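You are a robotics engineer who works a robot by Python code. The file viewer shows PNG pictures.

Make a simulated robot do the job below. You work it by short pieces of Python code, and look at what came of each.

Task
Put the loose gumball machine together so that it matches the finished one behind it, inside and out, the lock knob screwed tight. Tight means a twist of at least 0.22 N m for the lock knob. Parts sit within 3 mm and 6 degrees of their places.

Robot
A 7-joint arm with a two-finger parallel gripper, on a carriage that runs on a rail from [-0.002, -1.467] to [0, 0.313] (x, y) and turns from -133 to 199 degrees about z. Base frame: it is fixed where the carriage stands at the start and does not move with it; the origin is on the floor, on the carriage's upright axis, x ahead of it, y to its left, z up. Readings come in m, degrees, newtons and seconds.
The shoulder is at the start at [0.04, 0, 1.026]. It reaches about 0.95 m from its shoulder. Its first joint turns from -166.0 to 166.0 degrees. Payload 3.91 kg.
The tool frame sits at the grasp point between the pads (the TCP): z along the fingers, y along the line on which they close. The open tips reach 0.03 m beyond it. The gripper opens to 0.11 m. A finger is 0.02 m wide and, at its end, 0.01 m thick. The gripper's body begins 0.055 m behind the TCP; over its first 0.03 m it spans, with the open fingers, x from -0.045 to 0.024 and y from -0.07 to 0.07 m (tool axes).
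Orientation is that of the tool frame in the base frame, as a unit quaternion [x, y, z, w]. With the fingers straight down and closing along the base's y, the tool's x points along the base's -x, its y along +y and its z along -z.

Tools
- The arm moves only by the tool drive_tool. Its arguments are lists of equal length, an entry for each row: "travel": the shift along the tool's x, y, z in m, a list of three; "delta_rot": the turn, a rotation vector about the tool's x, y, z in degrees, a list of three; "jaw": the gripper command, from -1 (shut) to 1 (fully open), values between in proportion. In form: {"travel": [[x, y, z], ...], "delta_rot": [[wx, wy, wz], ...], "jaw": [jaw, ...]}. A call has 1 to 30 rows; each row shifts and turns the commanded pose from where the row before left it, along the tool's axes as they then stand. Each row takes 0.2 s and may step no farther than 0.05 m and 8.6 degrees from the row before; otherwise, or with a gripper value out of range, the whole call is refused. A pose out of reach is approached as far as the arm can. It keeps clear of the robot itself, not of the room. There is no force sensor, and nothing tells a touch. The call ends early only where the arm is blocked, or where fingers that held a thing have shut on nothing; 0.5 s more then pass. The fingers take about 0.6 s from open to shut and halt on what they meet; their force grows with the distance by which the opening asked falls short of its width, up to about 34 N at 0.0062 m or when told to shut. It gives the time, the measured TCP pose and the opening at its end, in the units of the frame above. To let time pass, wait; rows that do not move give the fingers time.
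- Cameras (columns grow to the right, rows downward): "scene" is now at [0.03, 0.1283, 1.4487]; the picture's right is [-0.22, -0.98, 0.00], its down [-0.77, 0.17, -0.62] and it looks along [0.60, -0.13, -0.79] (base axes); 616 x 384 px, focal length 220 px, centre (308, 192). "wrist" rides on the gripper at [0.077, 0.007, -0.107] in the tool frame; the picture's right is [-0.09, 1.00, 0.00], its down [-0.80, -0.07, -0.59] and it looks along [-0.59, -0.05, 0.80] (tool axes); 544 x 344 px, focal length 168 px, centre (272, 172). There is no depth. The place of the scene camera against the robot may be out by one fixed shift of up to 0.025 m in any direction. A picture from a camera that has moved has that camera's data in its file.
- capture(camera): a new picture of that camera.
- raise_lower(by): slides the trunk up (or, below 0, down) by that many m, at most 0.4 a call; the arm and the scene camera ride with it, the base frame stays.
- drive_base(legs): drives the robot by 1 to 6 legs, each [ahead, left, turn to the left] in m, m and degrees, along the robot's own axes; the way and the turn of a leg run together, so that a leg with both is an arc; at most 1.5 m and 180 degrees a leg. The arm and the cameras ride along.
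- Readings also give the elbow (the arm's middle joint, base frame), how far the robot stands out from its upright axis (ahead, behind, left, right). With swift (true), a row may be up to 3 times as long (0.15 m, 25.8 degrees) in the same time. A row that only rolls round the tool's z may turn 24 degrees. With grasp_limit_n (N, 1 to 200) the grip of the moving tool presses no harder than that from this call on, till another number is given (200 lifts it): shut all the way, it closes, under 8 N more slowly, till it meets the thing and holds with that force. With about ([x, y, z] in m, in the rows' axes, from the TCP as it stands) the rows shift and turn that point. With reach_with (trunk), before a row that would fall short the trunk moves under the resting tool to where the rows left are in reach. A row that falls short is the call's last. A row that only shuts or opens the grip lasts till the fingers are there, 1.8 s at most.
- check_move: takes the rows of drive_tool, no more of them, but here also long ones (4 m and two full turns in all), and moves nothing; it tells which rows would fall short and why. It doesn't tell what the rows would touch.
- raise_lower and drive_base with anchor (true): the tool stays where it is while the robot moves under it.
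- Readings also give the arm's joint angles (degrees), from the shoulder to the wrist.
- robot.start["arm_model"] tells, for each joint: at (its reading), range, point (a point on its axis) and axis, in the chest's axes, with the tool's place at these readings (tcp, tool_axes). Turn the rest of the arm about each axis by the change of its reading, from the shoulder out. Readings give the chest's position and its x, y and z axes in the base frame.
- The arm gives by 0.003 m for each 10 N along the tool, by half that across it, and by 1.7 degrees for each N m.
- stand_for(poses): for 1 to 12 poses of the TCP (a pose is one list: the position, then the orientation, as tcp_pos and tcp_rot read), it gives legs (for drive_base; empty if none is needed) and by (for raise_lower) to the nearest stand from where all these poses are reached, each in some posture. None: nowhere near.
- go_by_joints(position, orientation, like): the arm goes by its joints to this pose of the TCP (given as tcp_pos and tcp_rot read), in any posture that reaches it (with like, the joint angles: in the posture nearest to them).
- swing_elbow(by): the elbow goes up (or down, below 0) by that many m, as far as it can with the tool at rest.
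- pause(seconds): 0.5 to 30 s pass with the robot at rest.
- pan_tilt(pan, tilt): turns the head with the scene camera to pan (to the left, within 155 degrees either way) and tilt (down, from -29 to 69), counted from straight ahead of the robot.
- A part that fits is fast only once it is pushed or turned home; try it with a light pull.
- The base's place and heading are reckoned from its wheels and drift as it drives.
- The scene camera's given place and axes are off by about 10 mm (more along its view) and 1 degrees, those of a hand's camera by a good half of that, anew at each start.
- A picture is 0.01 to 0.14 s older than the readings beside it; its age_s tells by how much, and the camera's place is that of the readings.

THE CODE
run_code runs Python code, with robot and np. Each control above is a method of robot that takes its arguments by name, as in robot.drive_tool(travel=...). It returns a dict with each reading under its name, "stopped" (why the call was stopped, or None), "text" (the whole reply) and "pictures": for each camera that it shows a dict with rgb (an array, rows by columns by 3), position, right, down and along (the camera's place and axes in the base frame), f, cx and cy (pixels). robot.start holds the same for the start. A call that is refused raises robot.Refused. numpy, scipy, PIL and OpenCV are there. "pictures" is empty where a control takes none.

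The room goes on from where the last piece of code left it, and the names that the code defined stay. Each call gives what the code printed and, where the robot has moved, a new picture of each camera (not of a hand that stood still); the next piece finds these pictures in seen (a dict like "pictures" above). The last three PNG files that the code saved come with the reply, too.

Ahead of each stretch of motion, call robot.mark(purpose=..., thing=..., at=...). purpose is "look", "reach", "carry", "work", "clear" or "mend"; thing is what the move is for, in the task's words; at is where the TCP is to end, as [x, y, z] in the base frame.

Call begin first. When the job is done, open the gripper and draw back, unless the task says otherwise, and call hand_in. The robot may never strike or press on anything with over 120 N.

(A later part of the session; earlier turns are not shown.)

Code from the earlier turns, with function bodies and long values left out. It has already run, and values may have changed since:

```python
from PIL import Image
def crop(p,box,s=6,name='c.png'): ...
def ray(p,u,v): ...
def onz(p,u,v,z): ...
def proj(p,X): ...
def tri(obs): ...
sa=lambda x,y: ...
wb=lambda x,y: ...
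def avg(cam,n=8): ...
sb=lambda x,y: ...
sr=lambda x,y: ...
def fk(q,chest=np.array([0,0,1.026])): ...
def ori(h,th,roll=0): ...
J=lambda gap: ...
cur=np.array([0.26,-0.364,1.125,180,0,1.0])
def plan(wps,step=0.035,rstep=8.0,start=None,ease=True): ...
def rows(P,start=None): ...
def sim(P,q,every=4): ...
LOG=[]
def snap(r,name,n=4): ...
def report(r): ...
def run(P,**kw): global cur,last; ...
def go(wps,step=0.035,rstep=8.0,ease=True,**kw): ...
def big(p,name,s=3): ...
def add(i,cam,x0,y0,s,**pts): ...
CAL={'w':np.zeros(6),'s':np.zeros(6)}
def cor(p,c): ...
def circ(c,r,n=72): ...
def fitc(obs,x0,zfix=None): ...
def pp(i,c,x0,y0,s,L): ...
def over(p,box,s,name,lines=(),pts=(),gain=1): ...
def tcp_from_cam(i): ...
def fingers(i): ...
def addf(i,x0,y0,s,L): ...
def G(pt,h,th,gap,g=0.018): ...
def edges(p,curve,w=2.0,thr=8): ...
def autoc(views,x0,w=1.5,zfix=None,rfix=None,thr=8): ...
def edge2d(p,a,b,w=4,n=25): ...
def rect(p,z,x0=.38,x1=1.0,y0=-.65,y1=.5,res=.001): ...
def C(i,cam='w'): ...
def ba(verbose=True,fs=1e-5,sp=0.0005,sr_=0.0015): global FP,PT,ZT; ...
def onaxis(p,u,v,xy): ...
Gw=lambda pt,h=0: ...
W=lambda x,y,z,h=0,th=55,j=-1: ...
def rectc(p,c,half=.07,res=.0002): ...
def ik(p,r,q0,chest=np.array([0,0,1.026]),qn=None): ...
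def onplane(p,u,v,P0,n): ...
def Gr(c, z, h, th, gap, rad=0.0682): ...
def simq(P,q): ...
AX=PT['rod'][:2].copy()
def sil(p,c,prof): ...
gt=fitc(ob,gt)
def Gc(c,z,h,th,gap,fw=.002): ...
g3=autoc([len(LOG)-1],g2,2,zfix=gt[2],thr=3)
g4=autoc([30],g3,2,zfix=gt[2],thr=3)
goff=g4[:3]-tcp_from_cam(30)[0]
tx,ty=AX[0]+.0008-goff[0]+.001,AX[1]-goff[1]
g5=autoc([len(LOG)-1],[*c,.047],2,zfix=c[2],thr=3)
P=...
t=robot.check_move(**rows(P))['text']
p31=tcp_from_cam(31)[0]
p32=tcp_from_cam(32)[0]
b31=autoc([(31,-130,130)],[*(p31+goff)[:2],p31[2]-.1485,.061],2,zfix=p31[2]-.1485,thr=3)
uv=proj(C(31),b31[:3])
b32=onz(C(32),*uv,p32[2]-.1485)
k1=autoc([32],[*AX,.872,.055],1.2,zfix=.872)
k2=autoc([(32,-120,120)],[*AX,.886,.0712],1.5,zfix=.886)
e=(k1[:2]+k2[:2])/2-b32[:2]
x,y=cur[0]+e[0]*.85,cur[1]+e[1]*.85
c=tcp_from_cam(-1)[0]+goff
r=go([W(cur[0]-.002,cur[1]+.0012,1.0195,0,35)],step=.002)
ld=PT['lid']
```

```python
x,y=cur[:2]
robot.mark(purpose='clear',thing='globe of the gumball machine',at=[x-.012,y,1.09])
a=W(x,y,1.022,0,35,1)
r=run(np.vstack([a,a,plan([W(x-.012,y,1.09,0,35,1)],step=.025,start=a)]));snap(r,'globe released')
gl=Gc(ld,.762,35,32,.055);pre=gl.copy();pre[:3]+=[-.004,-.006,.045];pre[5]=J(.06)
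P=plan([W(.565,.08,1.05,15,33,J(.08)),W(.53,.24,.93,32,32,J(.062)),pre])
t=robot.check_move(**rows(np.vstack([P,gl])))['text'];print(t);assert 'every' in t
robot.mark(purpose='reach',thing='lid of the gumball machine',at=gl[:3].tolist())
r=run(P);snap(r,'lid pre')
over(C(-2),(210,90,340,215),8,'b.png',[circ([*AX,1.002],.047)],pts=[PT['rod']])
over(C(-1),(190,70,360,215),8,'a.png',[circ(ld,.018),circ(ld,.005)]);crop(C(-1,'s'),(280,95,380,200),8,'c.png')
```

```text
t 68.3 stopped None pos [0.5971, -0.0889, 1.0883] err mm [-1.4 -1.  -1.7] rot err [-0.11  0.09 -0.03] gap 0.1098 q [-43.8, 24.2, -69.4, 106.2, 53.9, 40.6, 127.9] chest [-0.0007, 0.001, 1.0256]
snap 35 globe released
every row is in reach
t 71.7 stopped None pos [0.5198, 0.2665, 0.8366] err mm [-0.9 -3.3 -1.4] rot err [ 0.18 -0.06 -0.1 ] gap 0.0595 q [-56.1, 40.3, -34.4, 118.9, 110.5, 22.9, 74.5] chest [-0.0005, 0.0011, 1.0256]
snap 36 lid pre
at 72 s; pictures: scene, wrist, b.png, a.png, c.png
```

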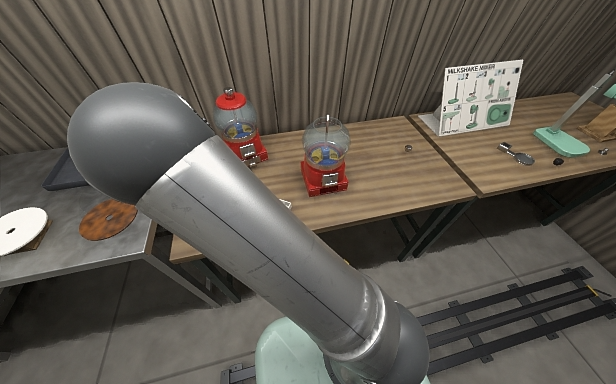

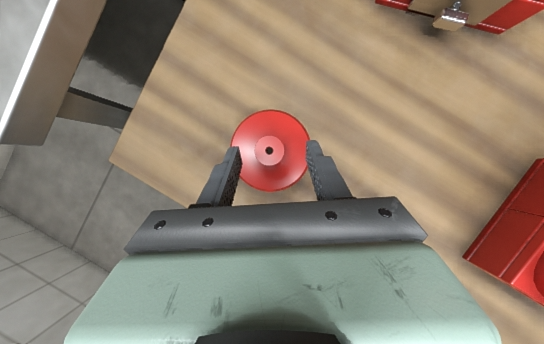

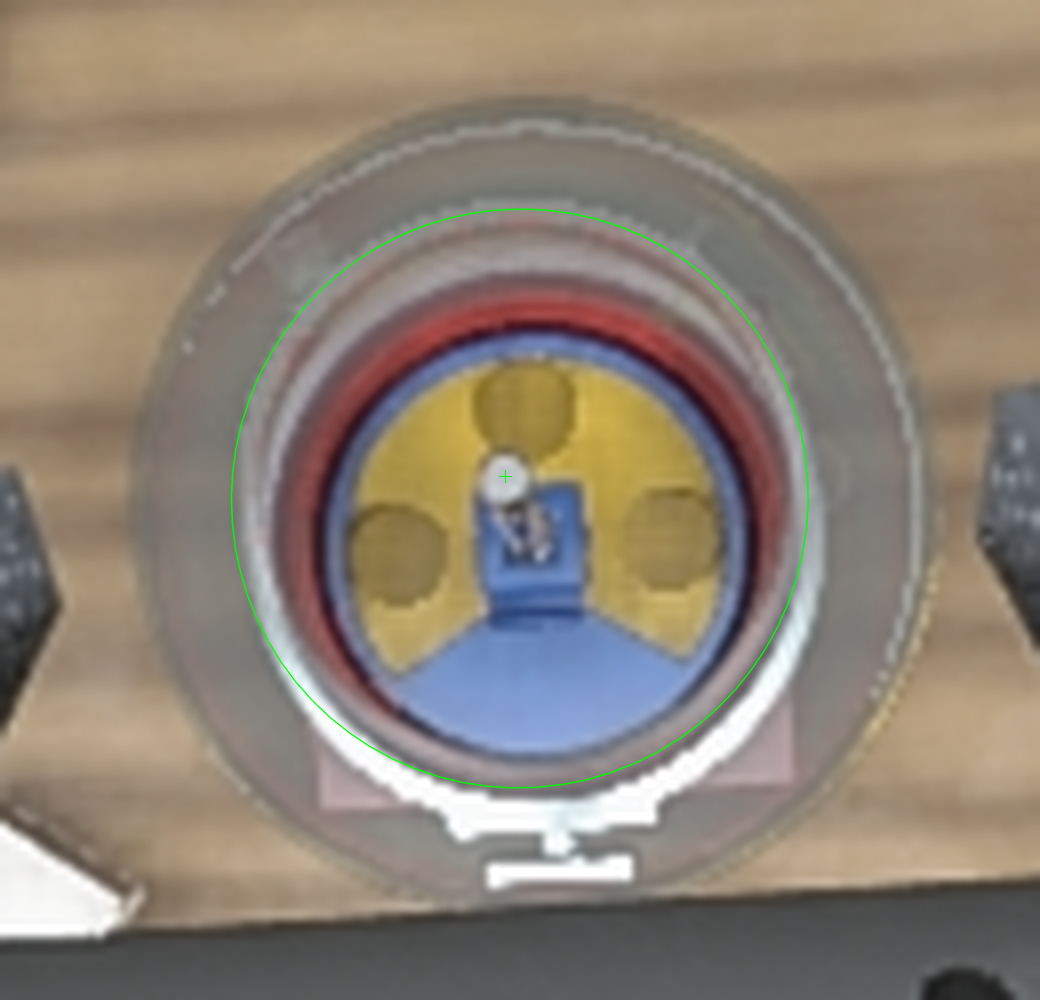

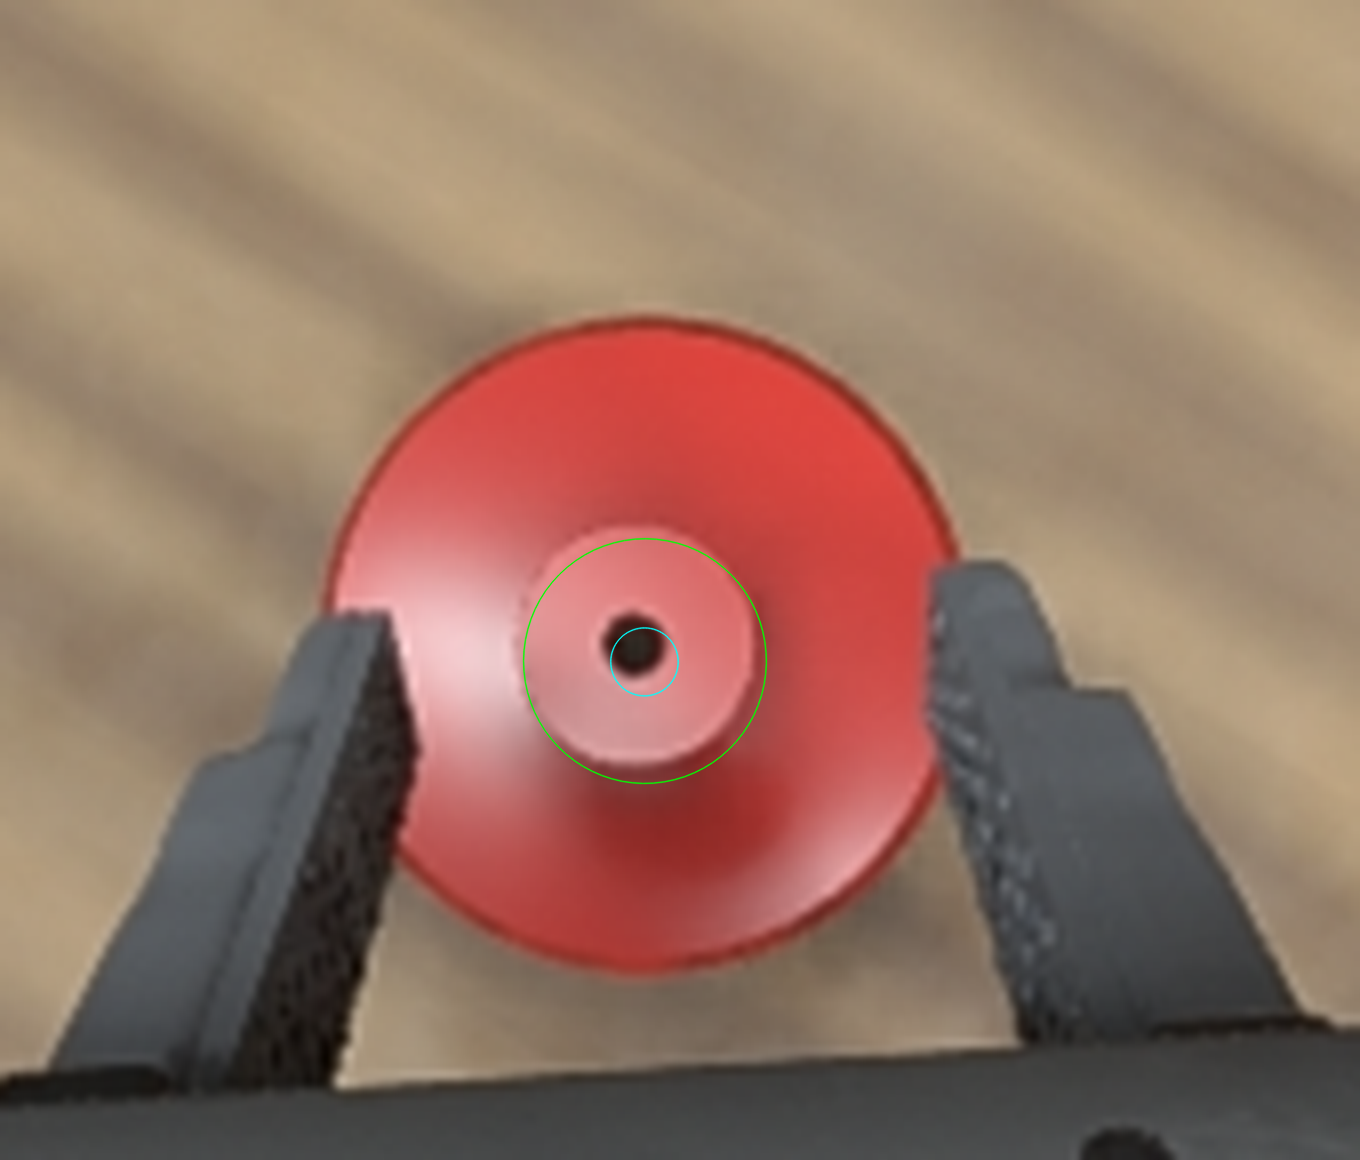

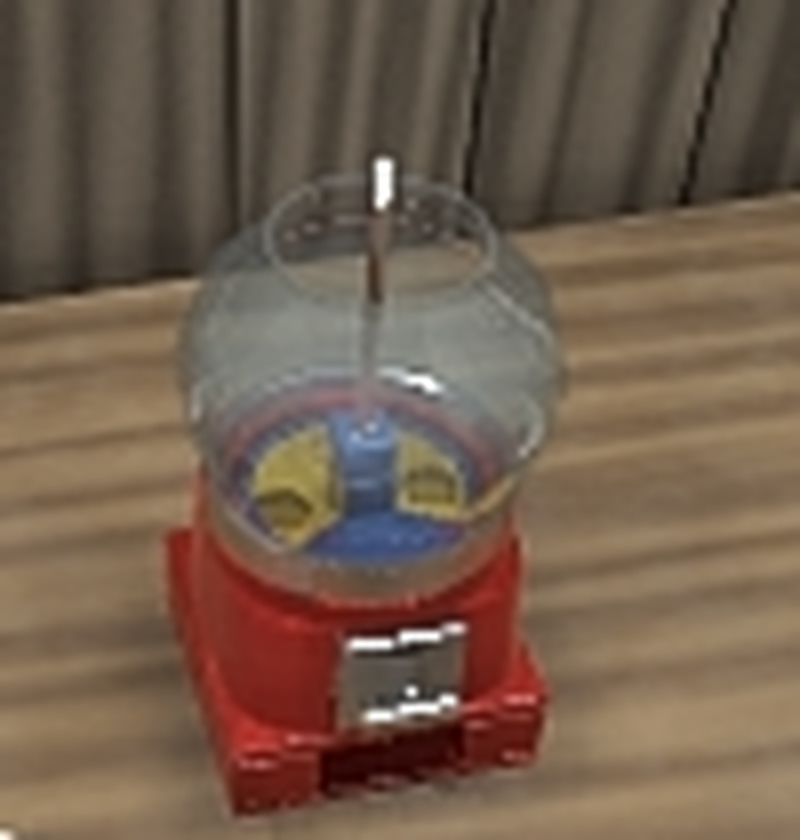

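```python
add(36,'w',190,70,8,lid=(634,645));add(10,'w',10,215,11,lid=(293,481));add(35,'w',210,90,8,rod=(505,478));add(32,'w',190,70,8,rod=(660,697));add(33,'w',190,70,8,rod=(633,732))
ba(False);ld=PT['lid'];AX=PT['rod'][:2].copy();print(ld,PT['rod'],tcp_from_cam(36)[0]-cur[:3])
lx=onz(cor(LOG[36]['w'],CAL['w']),190+634/8,70+645/8,ld[2]);print(lx)
gl=Gc(lx[:2]+[.0007,.0012],ld[2]-.0075,35,32,.052)
m=gl.copy();m[2]+=.018
r=go([m,gl],step=.014);snap(r,'lid straddle');print(tcp_from_cam(-1)[0])
l2=autoc([len(LOG)-1],[*lx,.0047],2.5,zfix=ld[2])
if np.linalg.norm(l2[:2]-lx[:2])<.003 and abs(l2[3]-.0047)<.001:
    cl=gl.copy();cl[5]=-1;r=run(np.array([cl]),grasp_limit_n=30);snap(r,'lid grip');print(tcp_from_cam(-1)[0])
over(C(-1),(190,70,360,215),8,'a.png',[circ(l2[:3],.018)])
```

```text
{'w': array([-0.0002, -0.0009, -0.0019, -0.0012, -0.0046,  0.0007]), 's': array([0.0089, 0.0064, 0.0264, 0.0112, 0.0147, 0.0148])} [0.0013 0.0004] ZT 0.7386574408359007 0.0020354667145245885 f -4.6252920926856014e-08 1.0000104507746826e-05 sd [0.0002 0.0004 0.0008 0.0013 0.001  0.0014] cost 48.24451708626603
[0.5334 0.2835 0.7686] [ 0.6193 -0.089   1.0404] [-0.0004 -0.0027 -0.0021]
[0.5339 0.2839 0.7686]
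t 73.0 stopped None pos [0.527, 0.2793, 0.7921] err mm [ 0.2 -0.3 -0. ] rot err [ 0.18 -0.06 -0.1 ] gap 0.0519 q [-56.6, 47.9, -34.2, 115.9, 119.4, 25.6, 69.4] chest [-0.0007, 0.001, 1.0256]
snap 37 lid straddle
[0.5261 0.2793 0.7914]
circle [0.5328 0.2837 0.7686 0.0047] n 90 med mm 0.09
t 73.8 stopped None pos [0.5272, 0.2793, 0.7922] err mm [ 0.4 -0.3  0.1] rot err [ 0.16 -0.1   0.04] gap 0.0352 q [-56.6, 47.9, -34.2, 115.9, 119.4, 25.6, 69.4] chest [-0.0006, 0.001, 1.0256]
snap 38 lid grip
[0.5264 0.2793 0.7914]
at 74 s; pictures: scene, wrist, a.png
```

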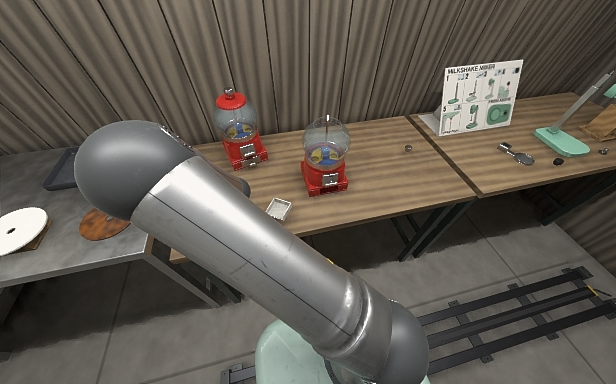

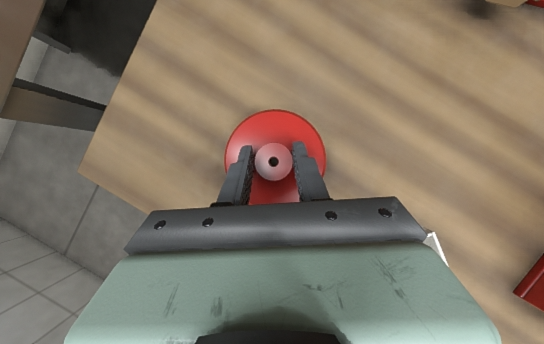

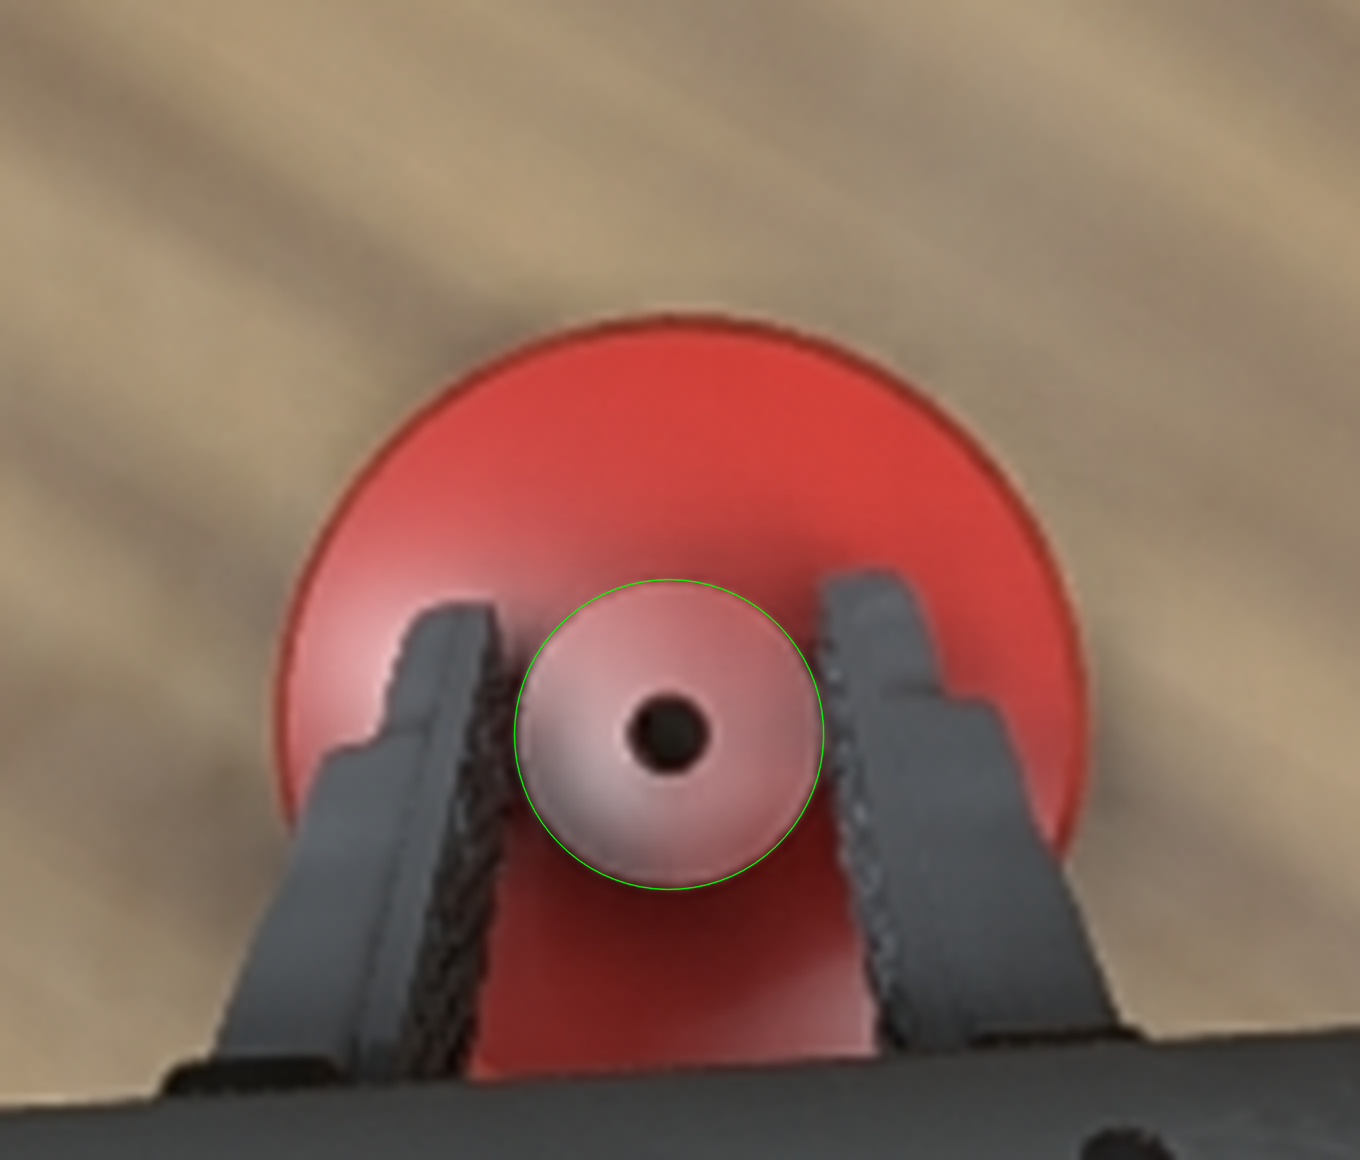

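```python
loff=ori(35,0).inv().apply(l2[:3]-tcp_from_cam(38)[0]);loff=ori(0,0).apply(loff);print(loff)
tx,ty=AX[0]-loff[0]+.001,AX[1]-loff[1]
robot.mark(purpose='carry',thing='lid of the gumball machine',at=[tx,ty,1.048])
P=plan([W(cur[0],cur[1]-.003,.84,35,32),W(.555,.15,1.03,20,32),W(tx-.003,ty+.03,1.112,2,32),W(tx,ty,1.099,0,32)],step=.032)
t=robot.check_move(**rows(P))['text'];print(t);assert 'every' in t
r=run(P);snap(r,'lid over rod');print(tcp_from_cam(-1)[0]+loff)
over(C(-1),(240,130,306,194),16,'a.png',pts=[PT['rod']]);crop(C(-1),(190,70,360,215),6,'b.png')
```

```text
[ 0.0078  0.     -0.0228]
every row is in reach
t 78.1 stopped None pos [0.6109, -0.0899, 1.099] err mm [-1.7 -0.9  0. ] rot err [ 0.03 -0.27 -0.11] gap 0.0351 q [-40.7, 26.7, -68.0, 100.5, 50.6, 46.0, 132.8] chest [-0.0007, 0.0012, 1.0252]
snap 39 lid over rod
[ 0.618  -0.0895  1.0754]
at 78 s; pictures: scene, wrist, a.png, b.png
```

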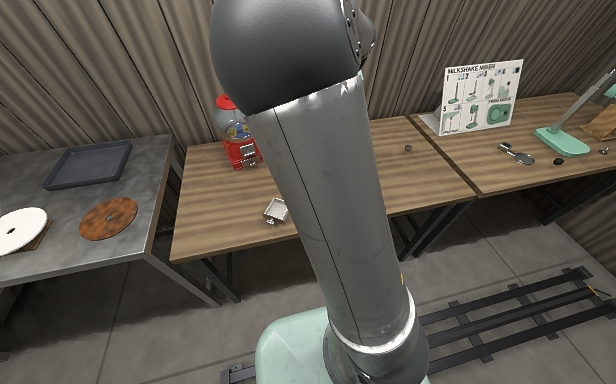

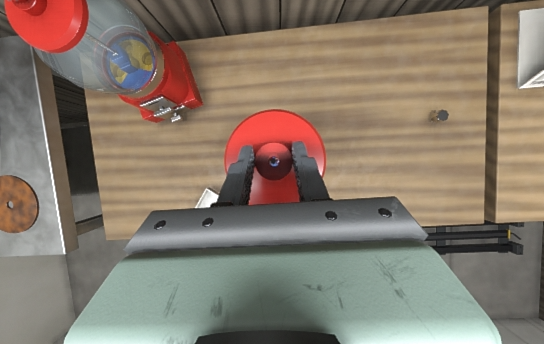

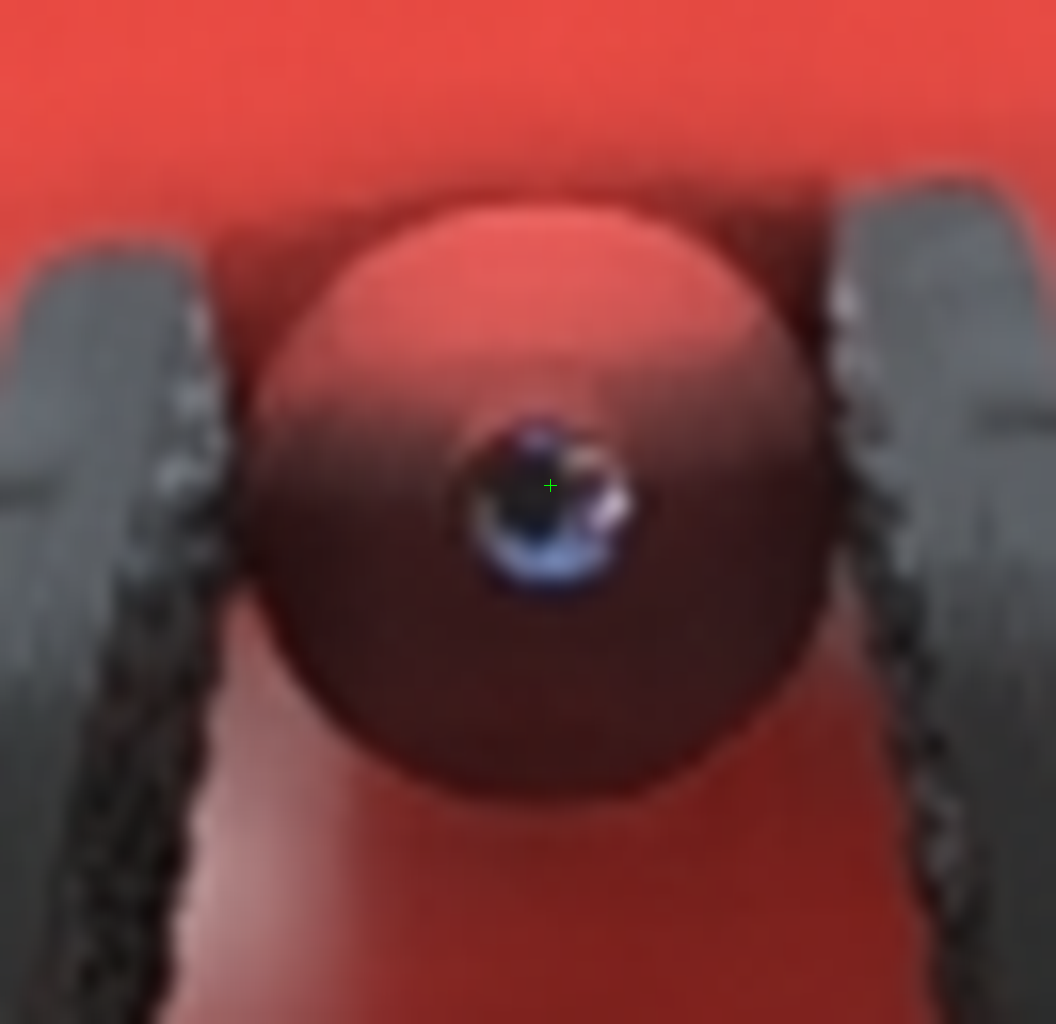

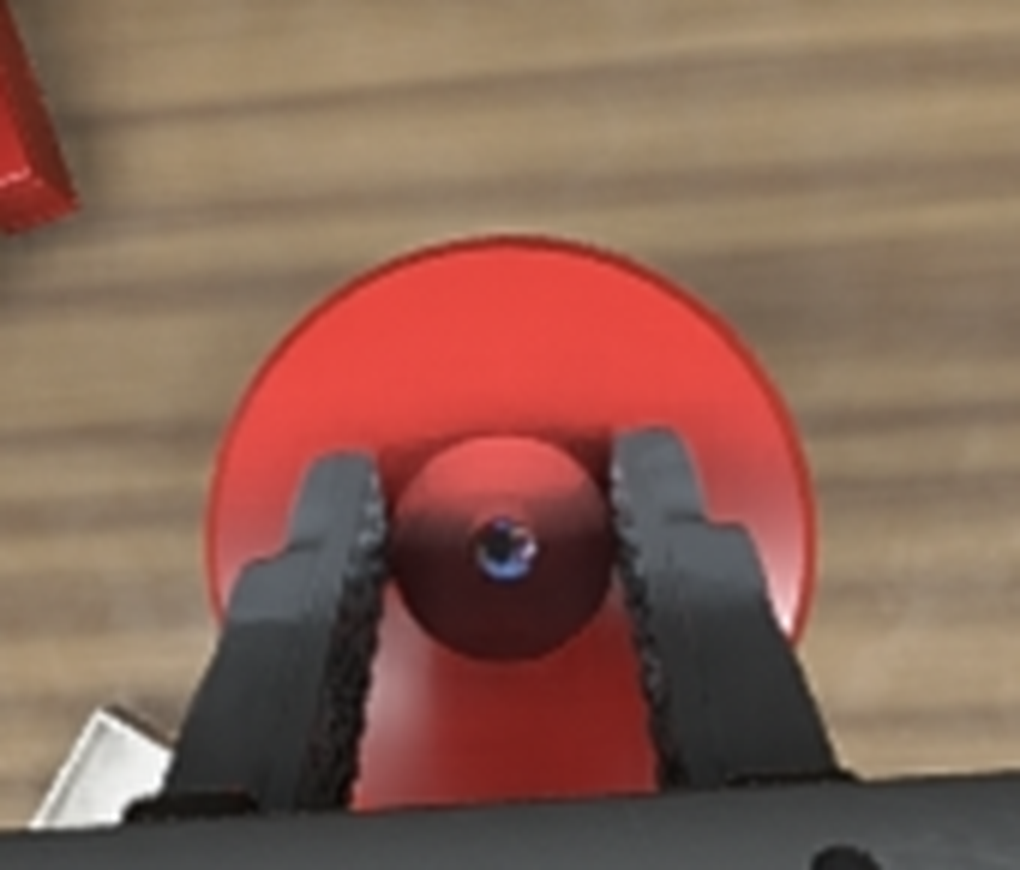

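```python
def lid_err(i,u,v):
    z=tcp_from_cam(i)[0][2]+loff[2];return (onz(C(i),u,v,1.0404)-onz(C(i),273.6,161.8,z))[:2]
e=lid_err(39,240+530/16,130+490/16);print(e)
r=go([W(cur[0]+.85*e[0],cur[1]+.85*e[1],1.0885,0,32)],step=.005);snap(r,'lid at tip');print(tcp_from_cam(-1)[0]+loff)
z=tcp_from_cam(-1)[0][2]+loff[2];h=onz(C(-1),273.6,161.8,z)
over(C(-1),(255,143,293,181),26,'a.png',pts=[[h[0],h[1],1.0404]])
```

```text
[0.0009 0.002 ]
t 79.1 stopped None pos [0.6134, -0.0884, 1.0874] err mm [ 0.1 -1.  -1.1] rot err [ 0.03 -0.27 -0.11] gap 0.0351 q [-40.2, 27.2, -66.9, 101.3, 51.7, 44.8, 132.0] chest [-0.0006, 0.001, 1.0252]
snap 40 lid at tip
[ 0.6195 -0.089   1.0644]
at 79 s; pictures: scene, wrist, a.png
```

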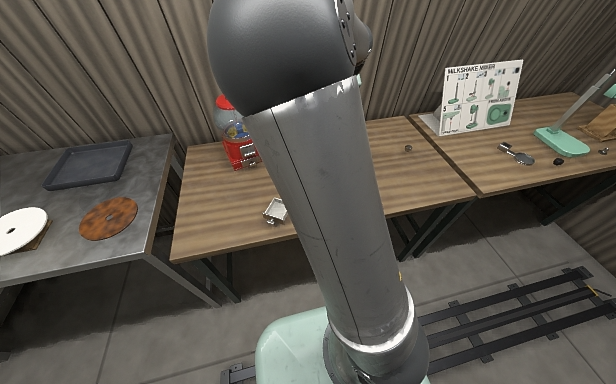

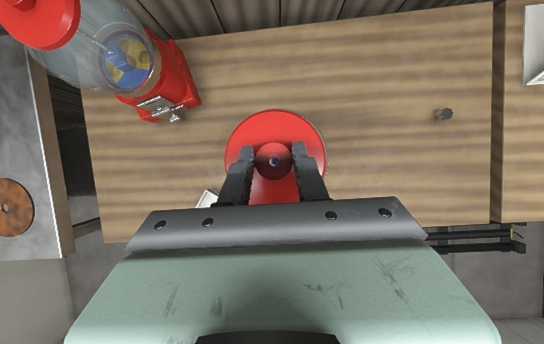

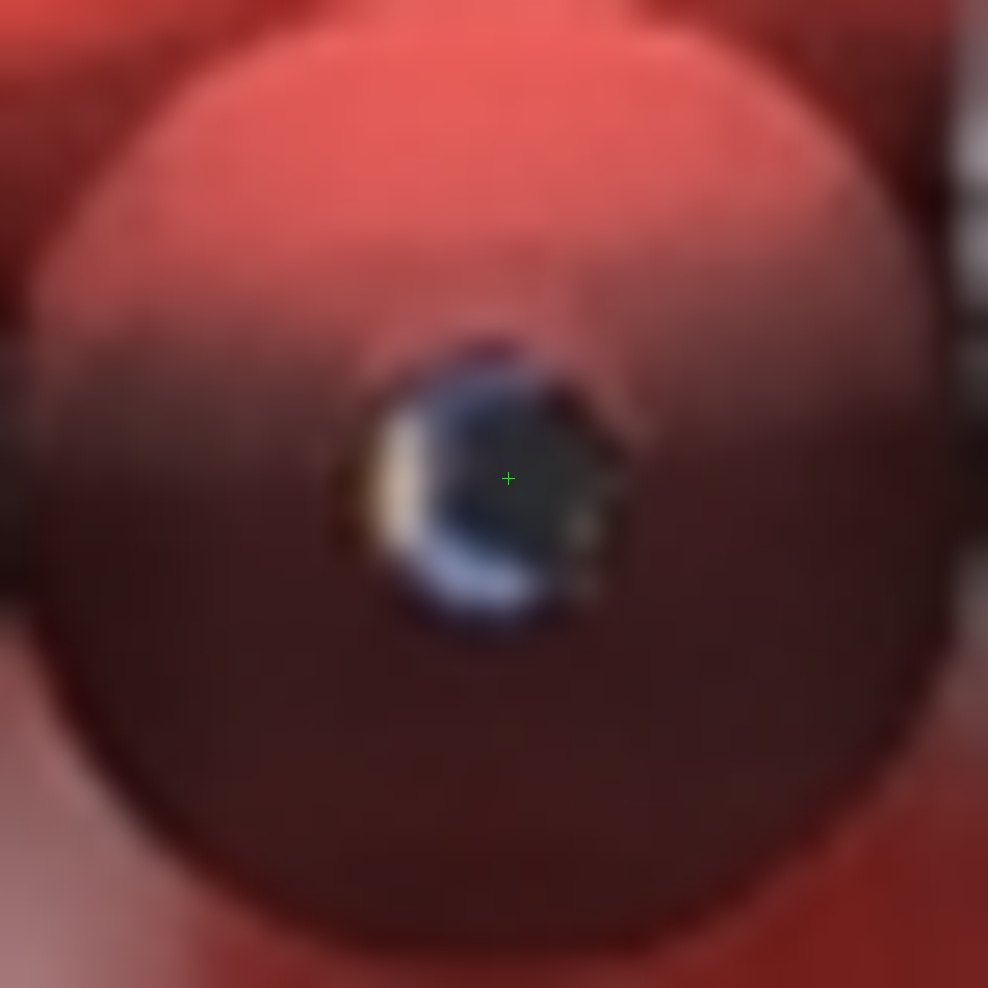

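```python
kt=tri([(C(7),20+238/11,128/11),(C(5),30+108/5,30+78/5),(C(0,'s'),205+283/12,80+112/12)]);print('ref knob top',kt)
rcx=np.array([.8497,.2092])
print('ref knob top on axis',onaxis(C(7),20+238/11,128/11,rcx),'hub top',onaxis(C(7),20+478/11,348/11,rcx))
r=go([W(cur[0],cur[1]-.0003,1.062,0,32)],step=.005);snap(r,'lid threaded');print(tcp_from_cam(-1)[0]+loff)
if r['tcp_pos'][2]-cur[2]<.002:
    r=go([W(cur[0],cur[1],1.045,0,32)],step=.004);snap(r,'lid seated');print(tcp_from_cam(-1)[0]+loff)
crop(C(-1),(190,70,360,215),8,'a.png')
```

```text
ref knob top (array([0.8476, 0.2063, 1.0458]), [array([ 0.6, -0.1]), array([-0.2,  0.3]), array([-0.1, -0.1])])
ref knob top on axis [0.8496 0.2093 1.045 ] hub top [0.849  0.2098 1.0211]
t 80.8 stopped None pos [0.614, -0.0892, 1.0618] err mm [ 0.7 -1.5 -0.2] rot err [ 0.14 -0.27 -0.08] gap 0.0351 q [-38.1, 28.2, -63.9, 103.7, 54.9, 41.8, 128.6] chest [-0.0005, 0.001, 1.0252]
snap 41 lid threaded
[ 0.6211 -0.089   1.0387]
t 82.1 stopped None pos [0.6137, -0.0894, 1.0471] err mm [ 0.4 -1.7  2.1] rot err [ 0.03 -0.27 -0.11] gap 0.0351 q [-36.9, 28.8, -62.0, 105.0, 56.9, 39.9, 126.5] chest [-0.0008, 0.001, 1.0253]
snap 42 lid seated
[ 0.6196 -0.0906  1.0226]
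at 82 s; pictures: scene, wrist, a.png
```

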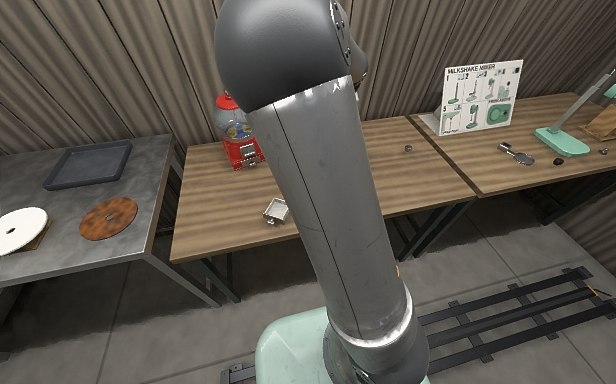

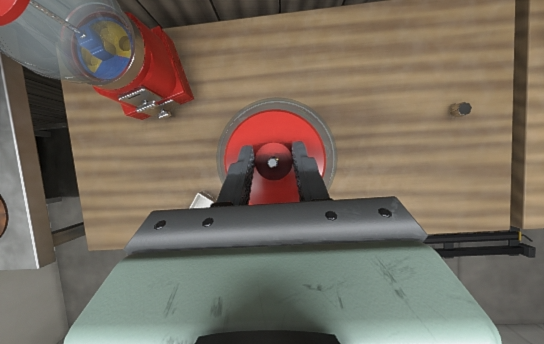

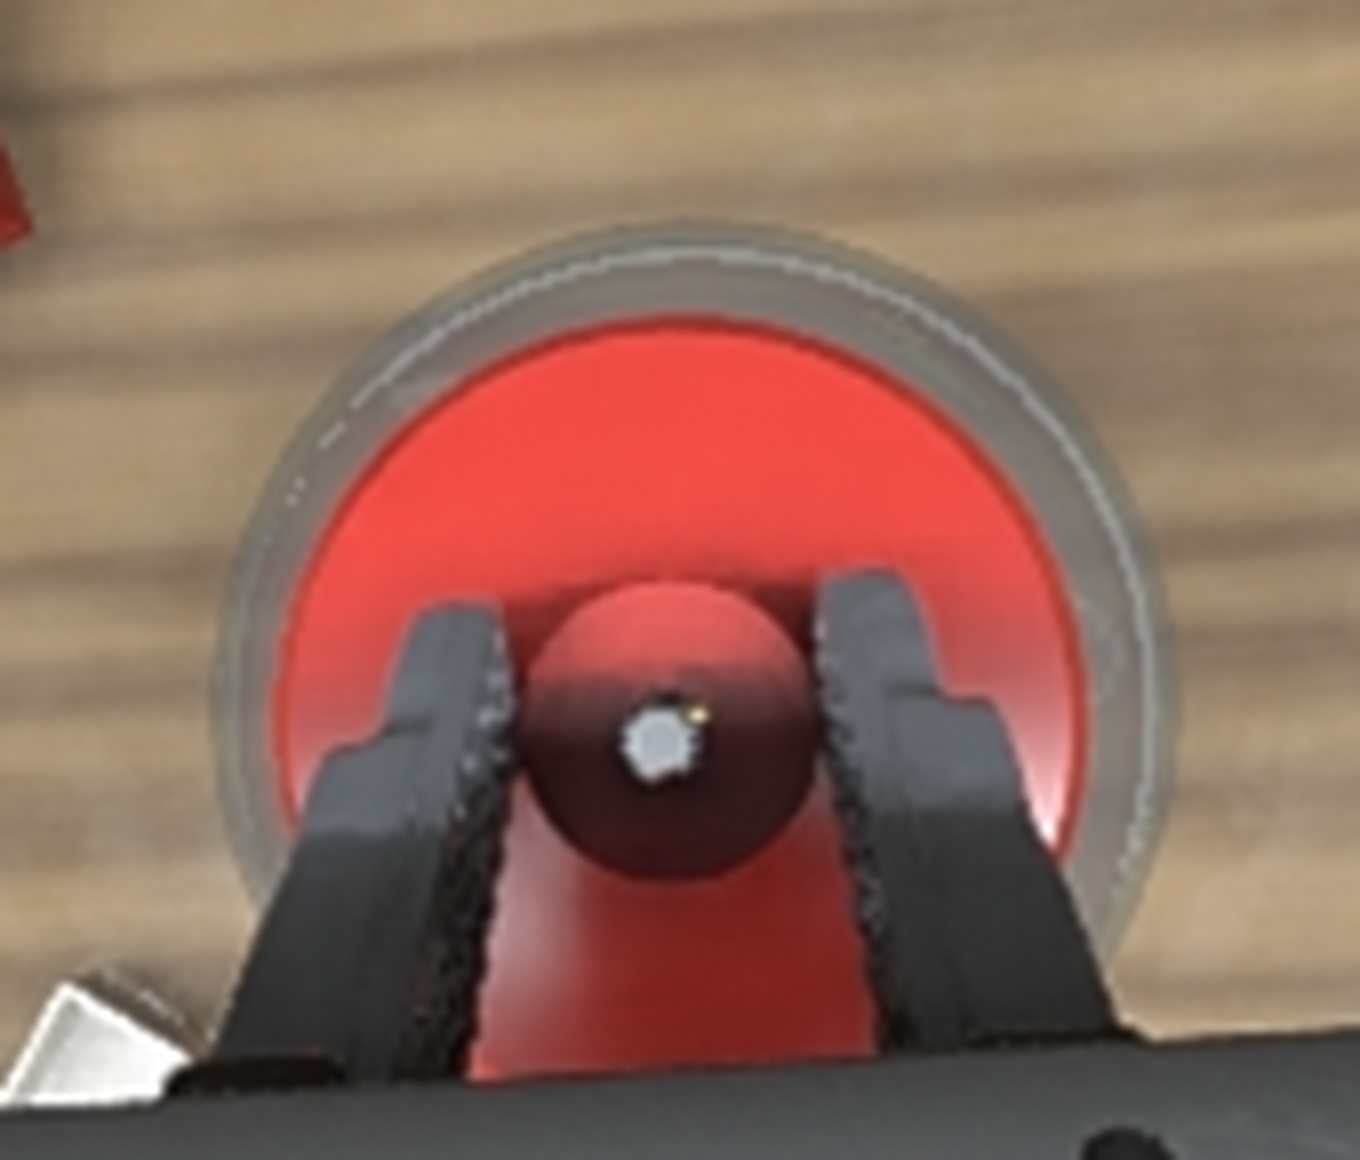

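```python
x,y=cur[0],cur[1]+.0004
robot.mark(purpose='work',thing='lid of the gumball machine',at=[x,y,1.043])
r=run(np.array([W(x,y,1.0425,0,32)]));snap(r,'lid pressed');print(tcp_from_cam(-1)[0]+loff)
robot.mark(purpose='clear',thing='lid of the gumball machine',at=[x,y-.005,1.10])
a=W(x,y,1.046,0,32,J(.052))
r=run(np.vstack([a,a,plan([W(x,y-.005,1.10,0,30,J(.058))],step=.025,start=a)]));snap(r,'lid released')
print(r['text'])
over(C(-1),(210,90,340,215),8,'a.png',[circ([*AX,1.022],.018),circ([*AX,1.003],.054)],pts=[PT['rod']])
kb=PT['knob'];Image.fromarray(np.hstack([rectc(C(i),kb,.03,.0001)[:600,:600] for i in(23,30,26)])).save('b.png')
```

```text
t 82.5 stopped None pos [0.6136, -0.0893, 1.0471] err mm [ 0.3 -2.   4.6] rot err [-0.05 -0.41 -0.25] gap 0.0351 q [-36.8, 28.7, -61.8, 105.1, 57.1, 39.7, 126.3] chest [-0.0011, 0.001, 1.0254]
snap 43 lid pressed
[ 0.6204 -0.0896  1.023 ]
t 84.2 stopped None pos [0.6124, -0.0938, 1.1] err mm [-0.9 -1.5  0. ] rot err [ 0.08 -0.27  0.14] gap 0.0581 q [-39.6, 28.4, -68.4, 98.3, 50.2, 49.4, 133.5] chest [-0.0005, 0.0011, 1.0252]
snap 44 lid released
t: 84.2
tcp_pos: [0.6124, -0.0938, 1.1]
tcp_rot: [0.965, 0.001, 0.261, -0.001]
finger_gap: 0.0581
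joint angles: [-39.6, 28.4, -68.4, 98.3, 50.2, 49.4, 133.5]
elbow: [0.2083, 0.0956, 1.355]
joints allow a turn about the tool's z of: [50.0, -340.0]
trunk travel left (down, up): [-0.471, 0.119]
robot x, y, heading: [0.0005, -0.002, -0.1]
stands out: [0.639, 0.209, 0.523, 1.678]
chest position: [-0.0005, 0.0011, 1.0252]
chest axes: [[1.0, 0.0, -0.0001], [0.0, 1.0, -0.0001], [0.0001, 0.0001, 1.0]]
head pan, tilt: [-12.5, 51.9]
at 84 s; pictures: scene, wrist, a.png, b.png
```

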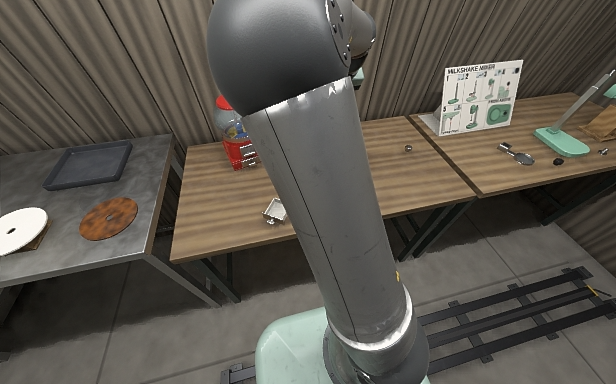

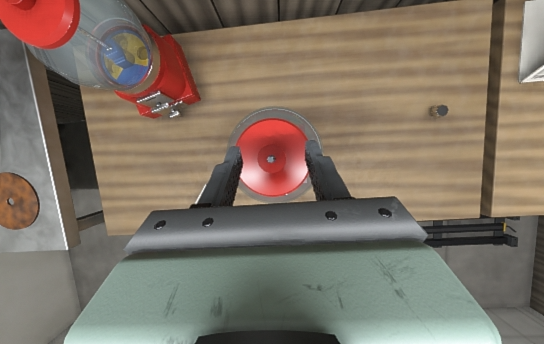

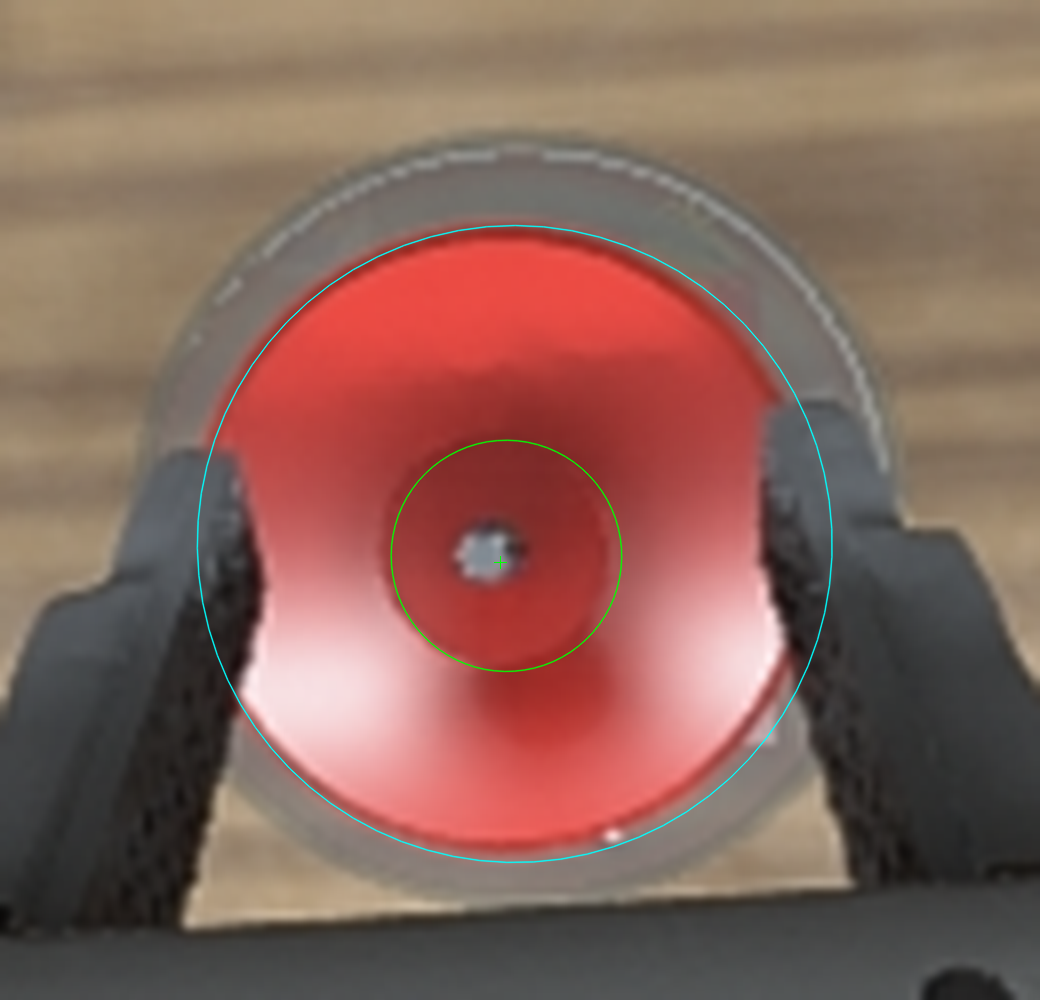

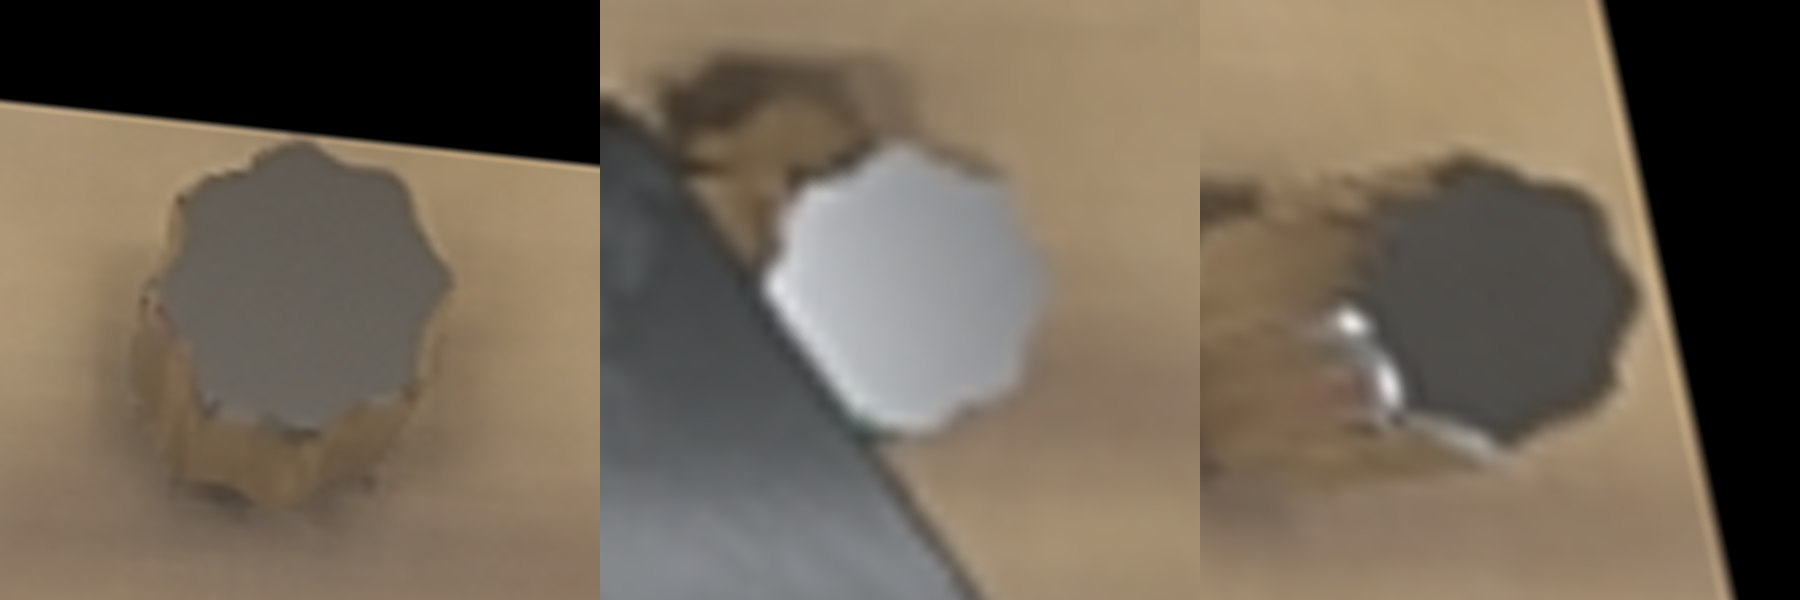

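```python
before=last
robot.mark(purpose='reach',thing='lock knob',at=[.704,-.523,.779])
r=robot.drive_base(legs=[[0,-.33,0]]);last=r;print(r['text'])
print(np.array(r['chest position'])-before['chest position'],np.array(r['tcp_pos'])-before['tcp_pos'])
cur[:3]+=np.array(r['chest position'])-before['chest position']
snap(r,'after drive');print(tcp_from_cam(-1)[0]-cur[:3],tcp_from_cam(-2)[0]-LOG[-2]['cmd'][:3]);report(r)
over(C(-1),(0,0,440,260),4,'a.png',[circ([*AX,1.003],.054)],pts=[PT[k] for k in('rod','knob','tBR','tFR','bFRb','card1','rFRb')])
crop(C(-1,'s'),(100,70,300,220),7,'b.png')
```

```text
t: 86.2
tcp_pos: [0.6134, -0.4218, 1.1004]
tcp_rot: [0.965, 0.0, 0.261, -0.001]
finger_gap: 0.0581
joint angles: [-39.6, 28.3, -68.4, 98.4, 50.2, 49.4, 133.4]
elbow: [0.2108, -0.232, 1.3567]
trunk travel left (down, up): [-0.47, 0.12]
robot x, y, heading: [-0.0009, -0.329, -0.0]
stands out: [0.638, 0.209, 0.851, 1.349]
chest position: [-0.0001, -0.3282, 1.0262]
chest axes: [[1.0, 0.0, 0.0], [0.0, 1.0, 0.0007], [0.0, -0.0007, 1.0]]
head pan, tilt: [-12.5, 51.9]
[ 0.0004 -0.3293  0.001 ] [ 0.001  -0.328   0.0004]
snap 45 after drive
[-0.0009  0.0008 -0.0013] [-0.0012  0.0005 -0.0015]
t 86.2 stopped None pos [0.6134, -0.4218, 1.1004] err mm [-0.3 -0.2 -0.6] rot err [ 0.11 -0.27  0.03] gap 0.0581 q [-39.6, 28.3, -68.4, 98.4, 50.2, 49.4, 133.4] chest [-0.0001, -0.3282, 1.0262]
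at 86 s; pictures: scene, wrist, a.png, b.png
```

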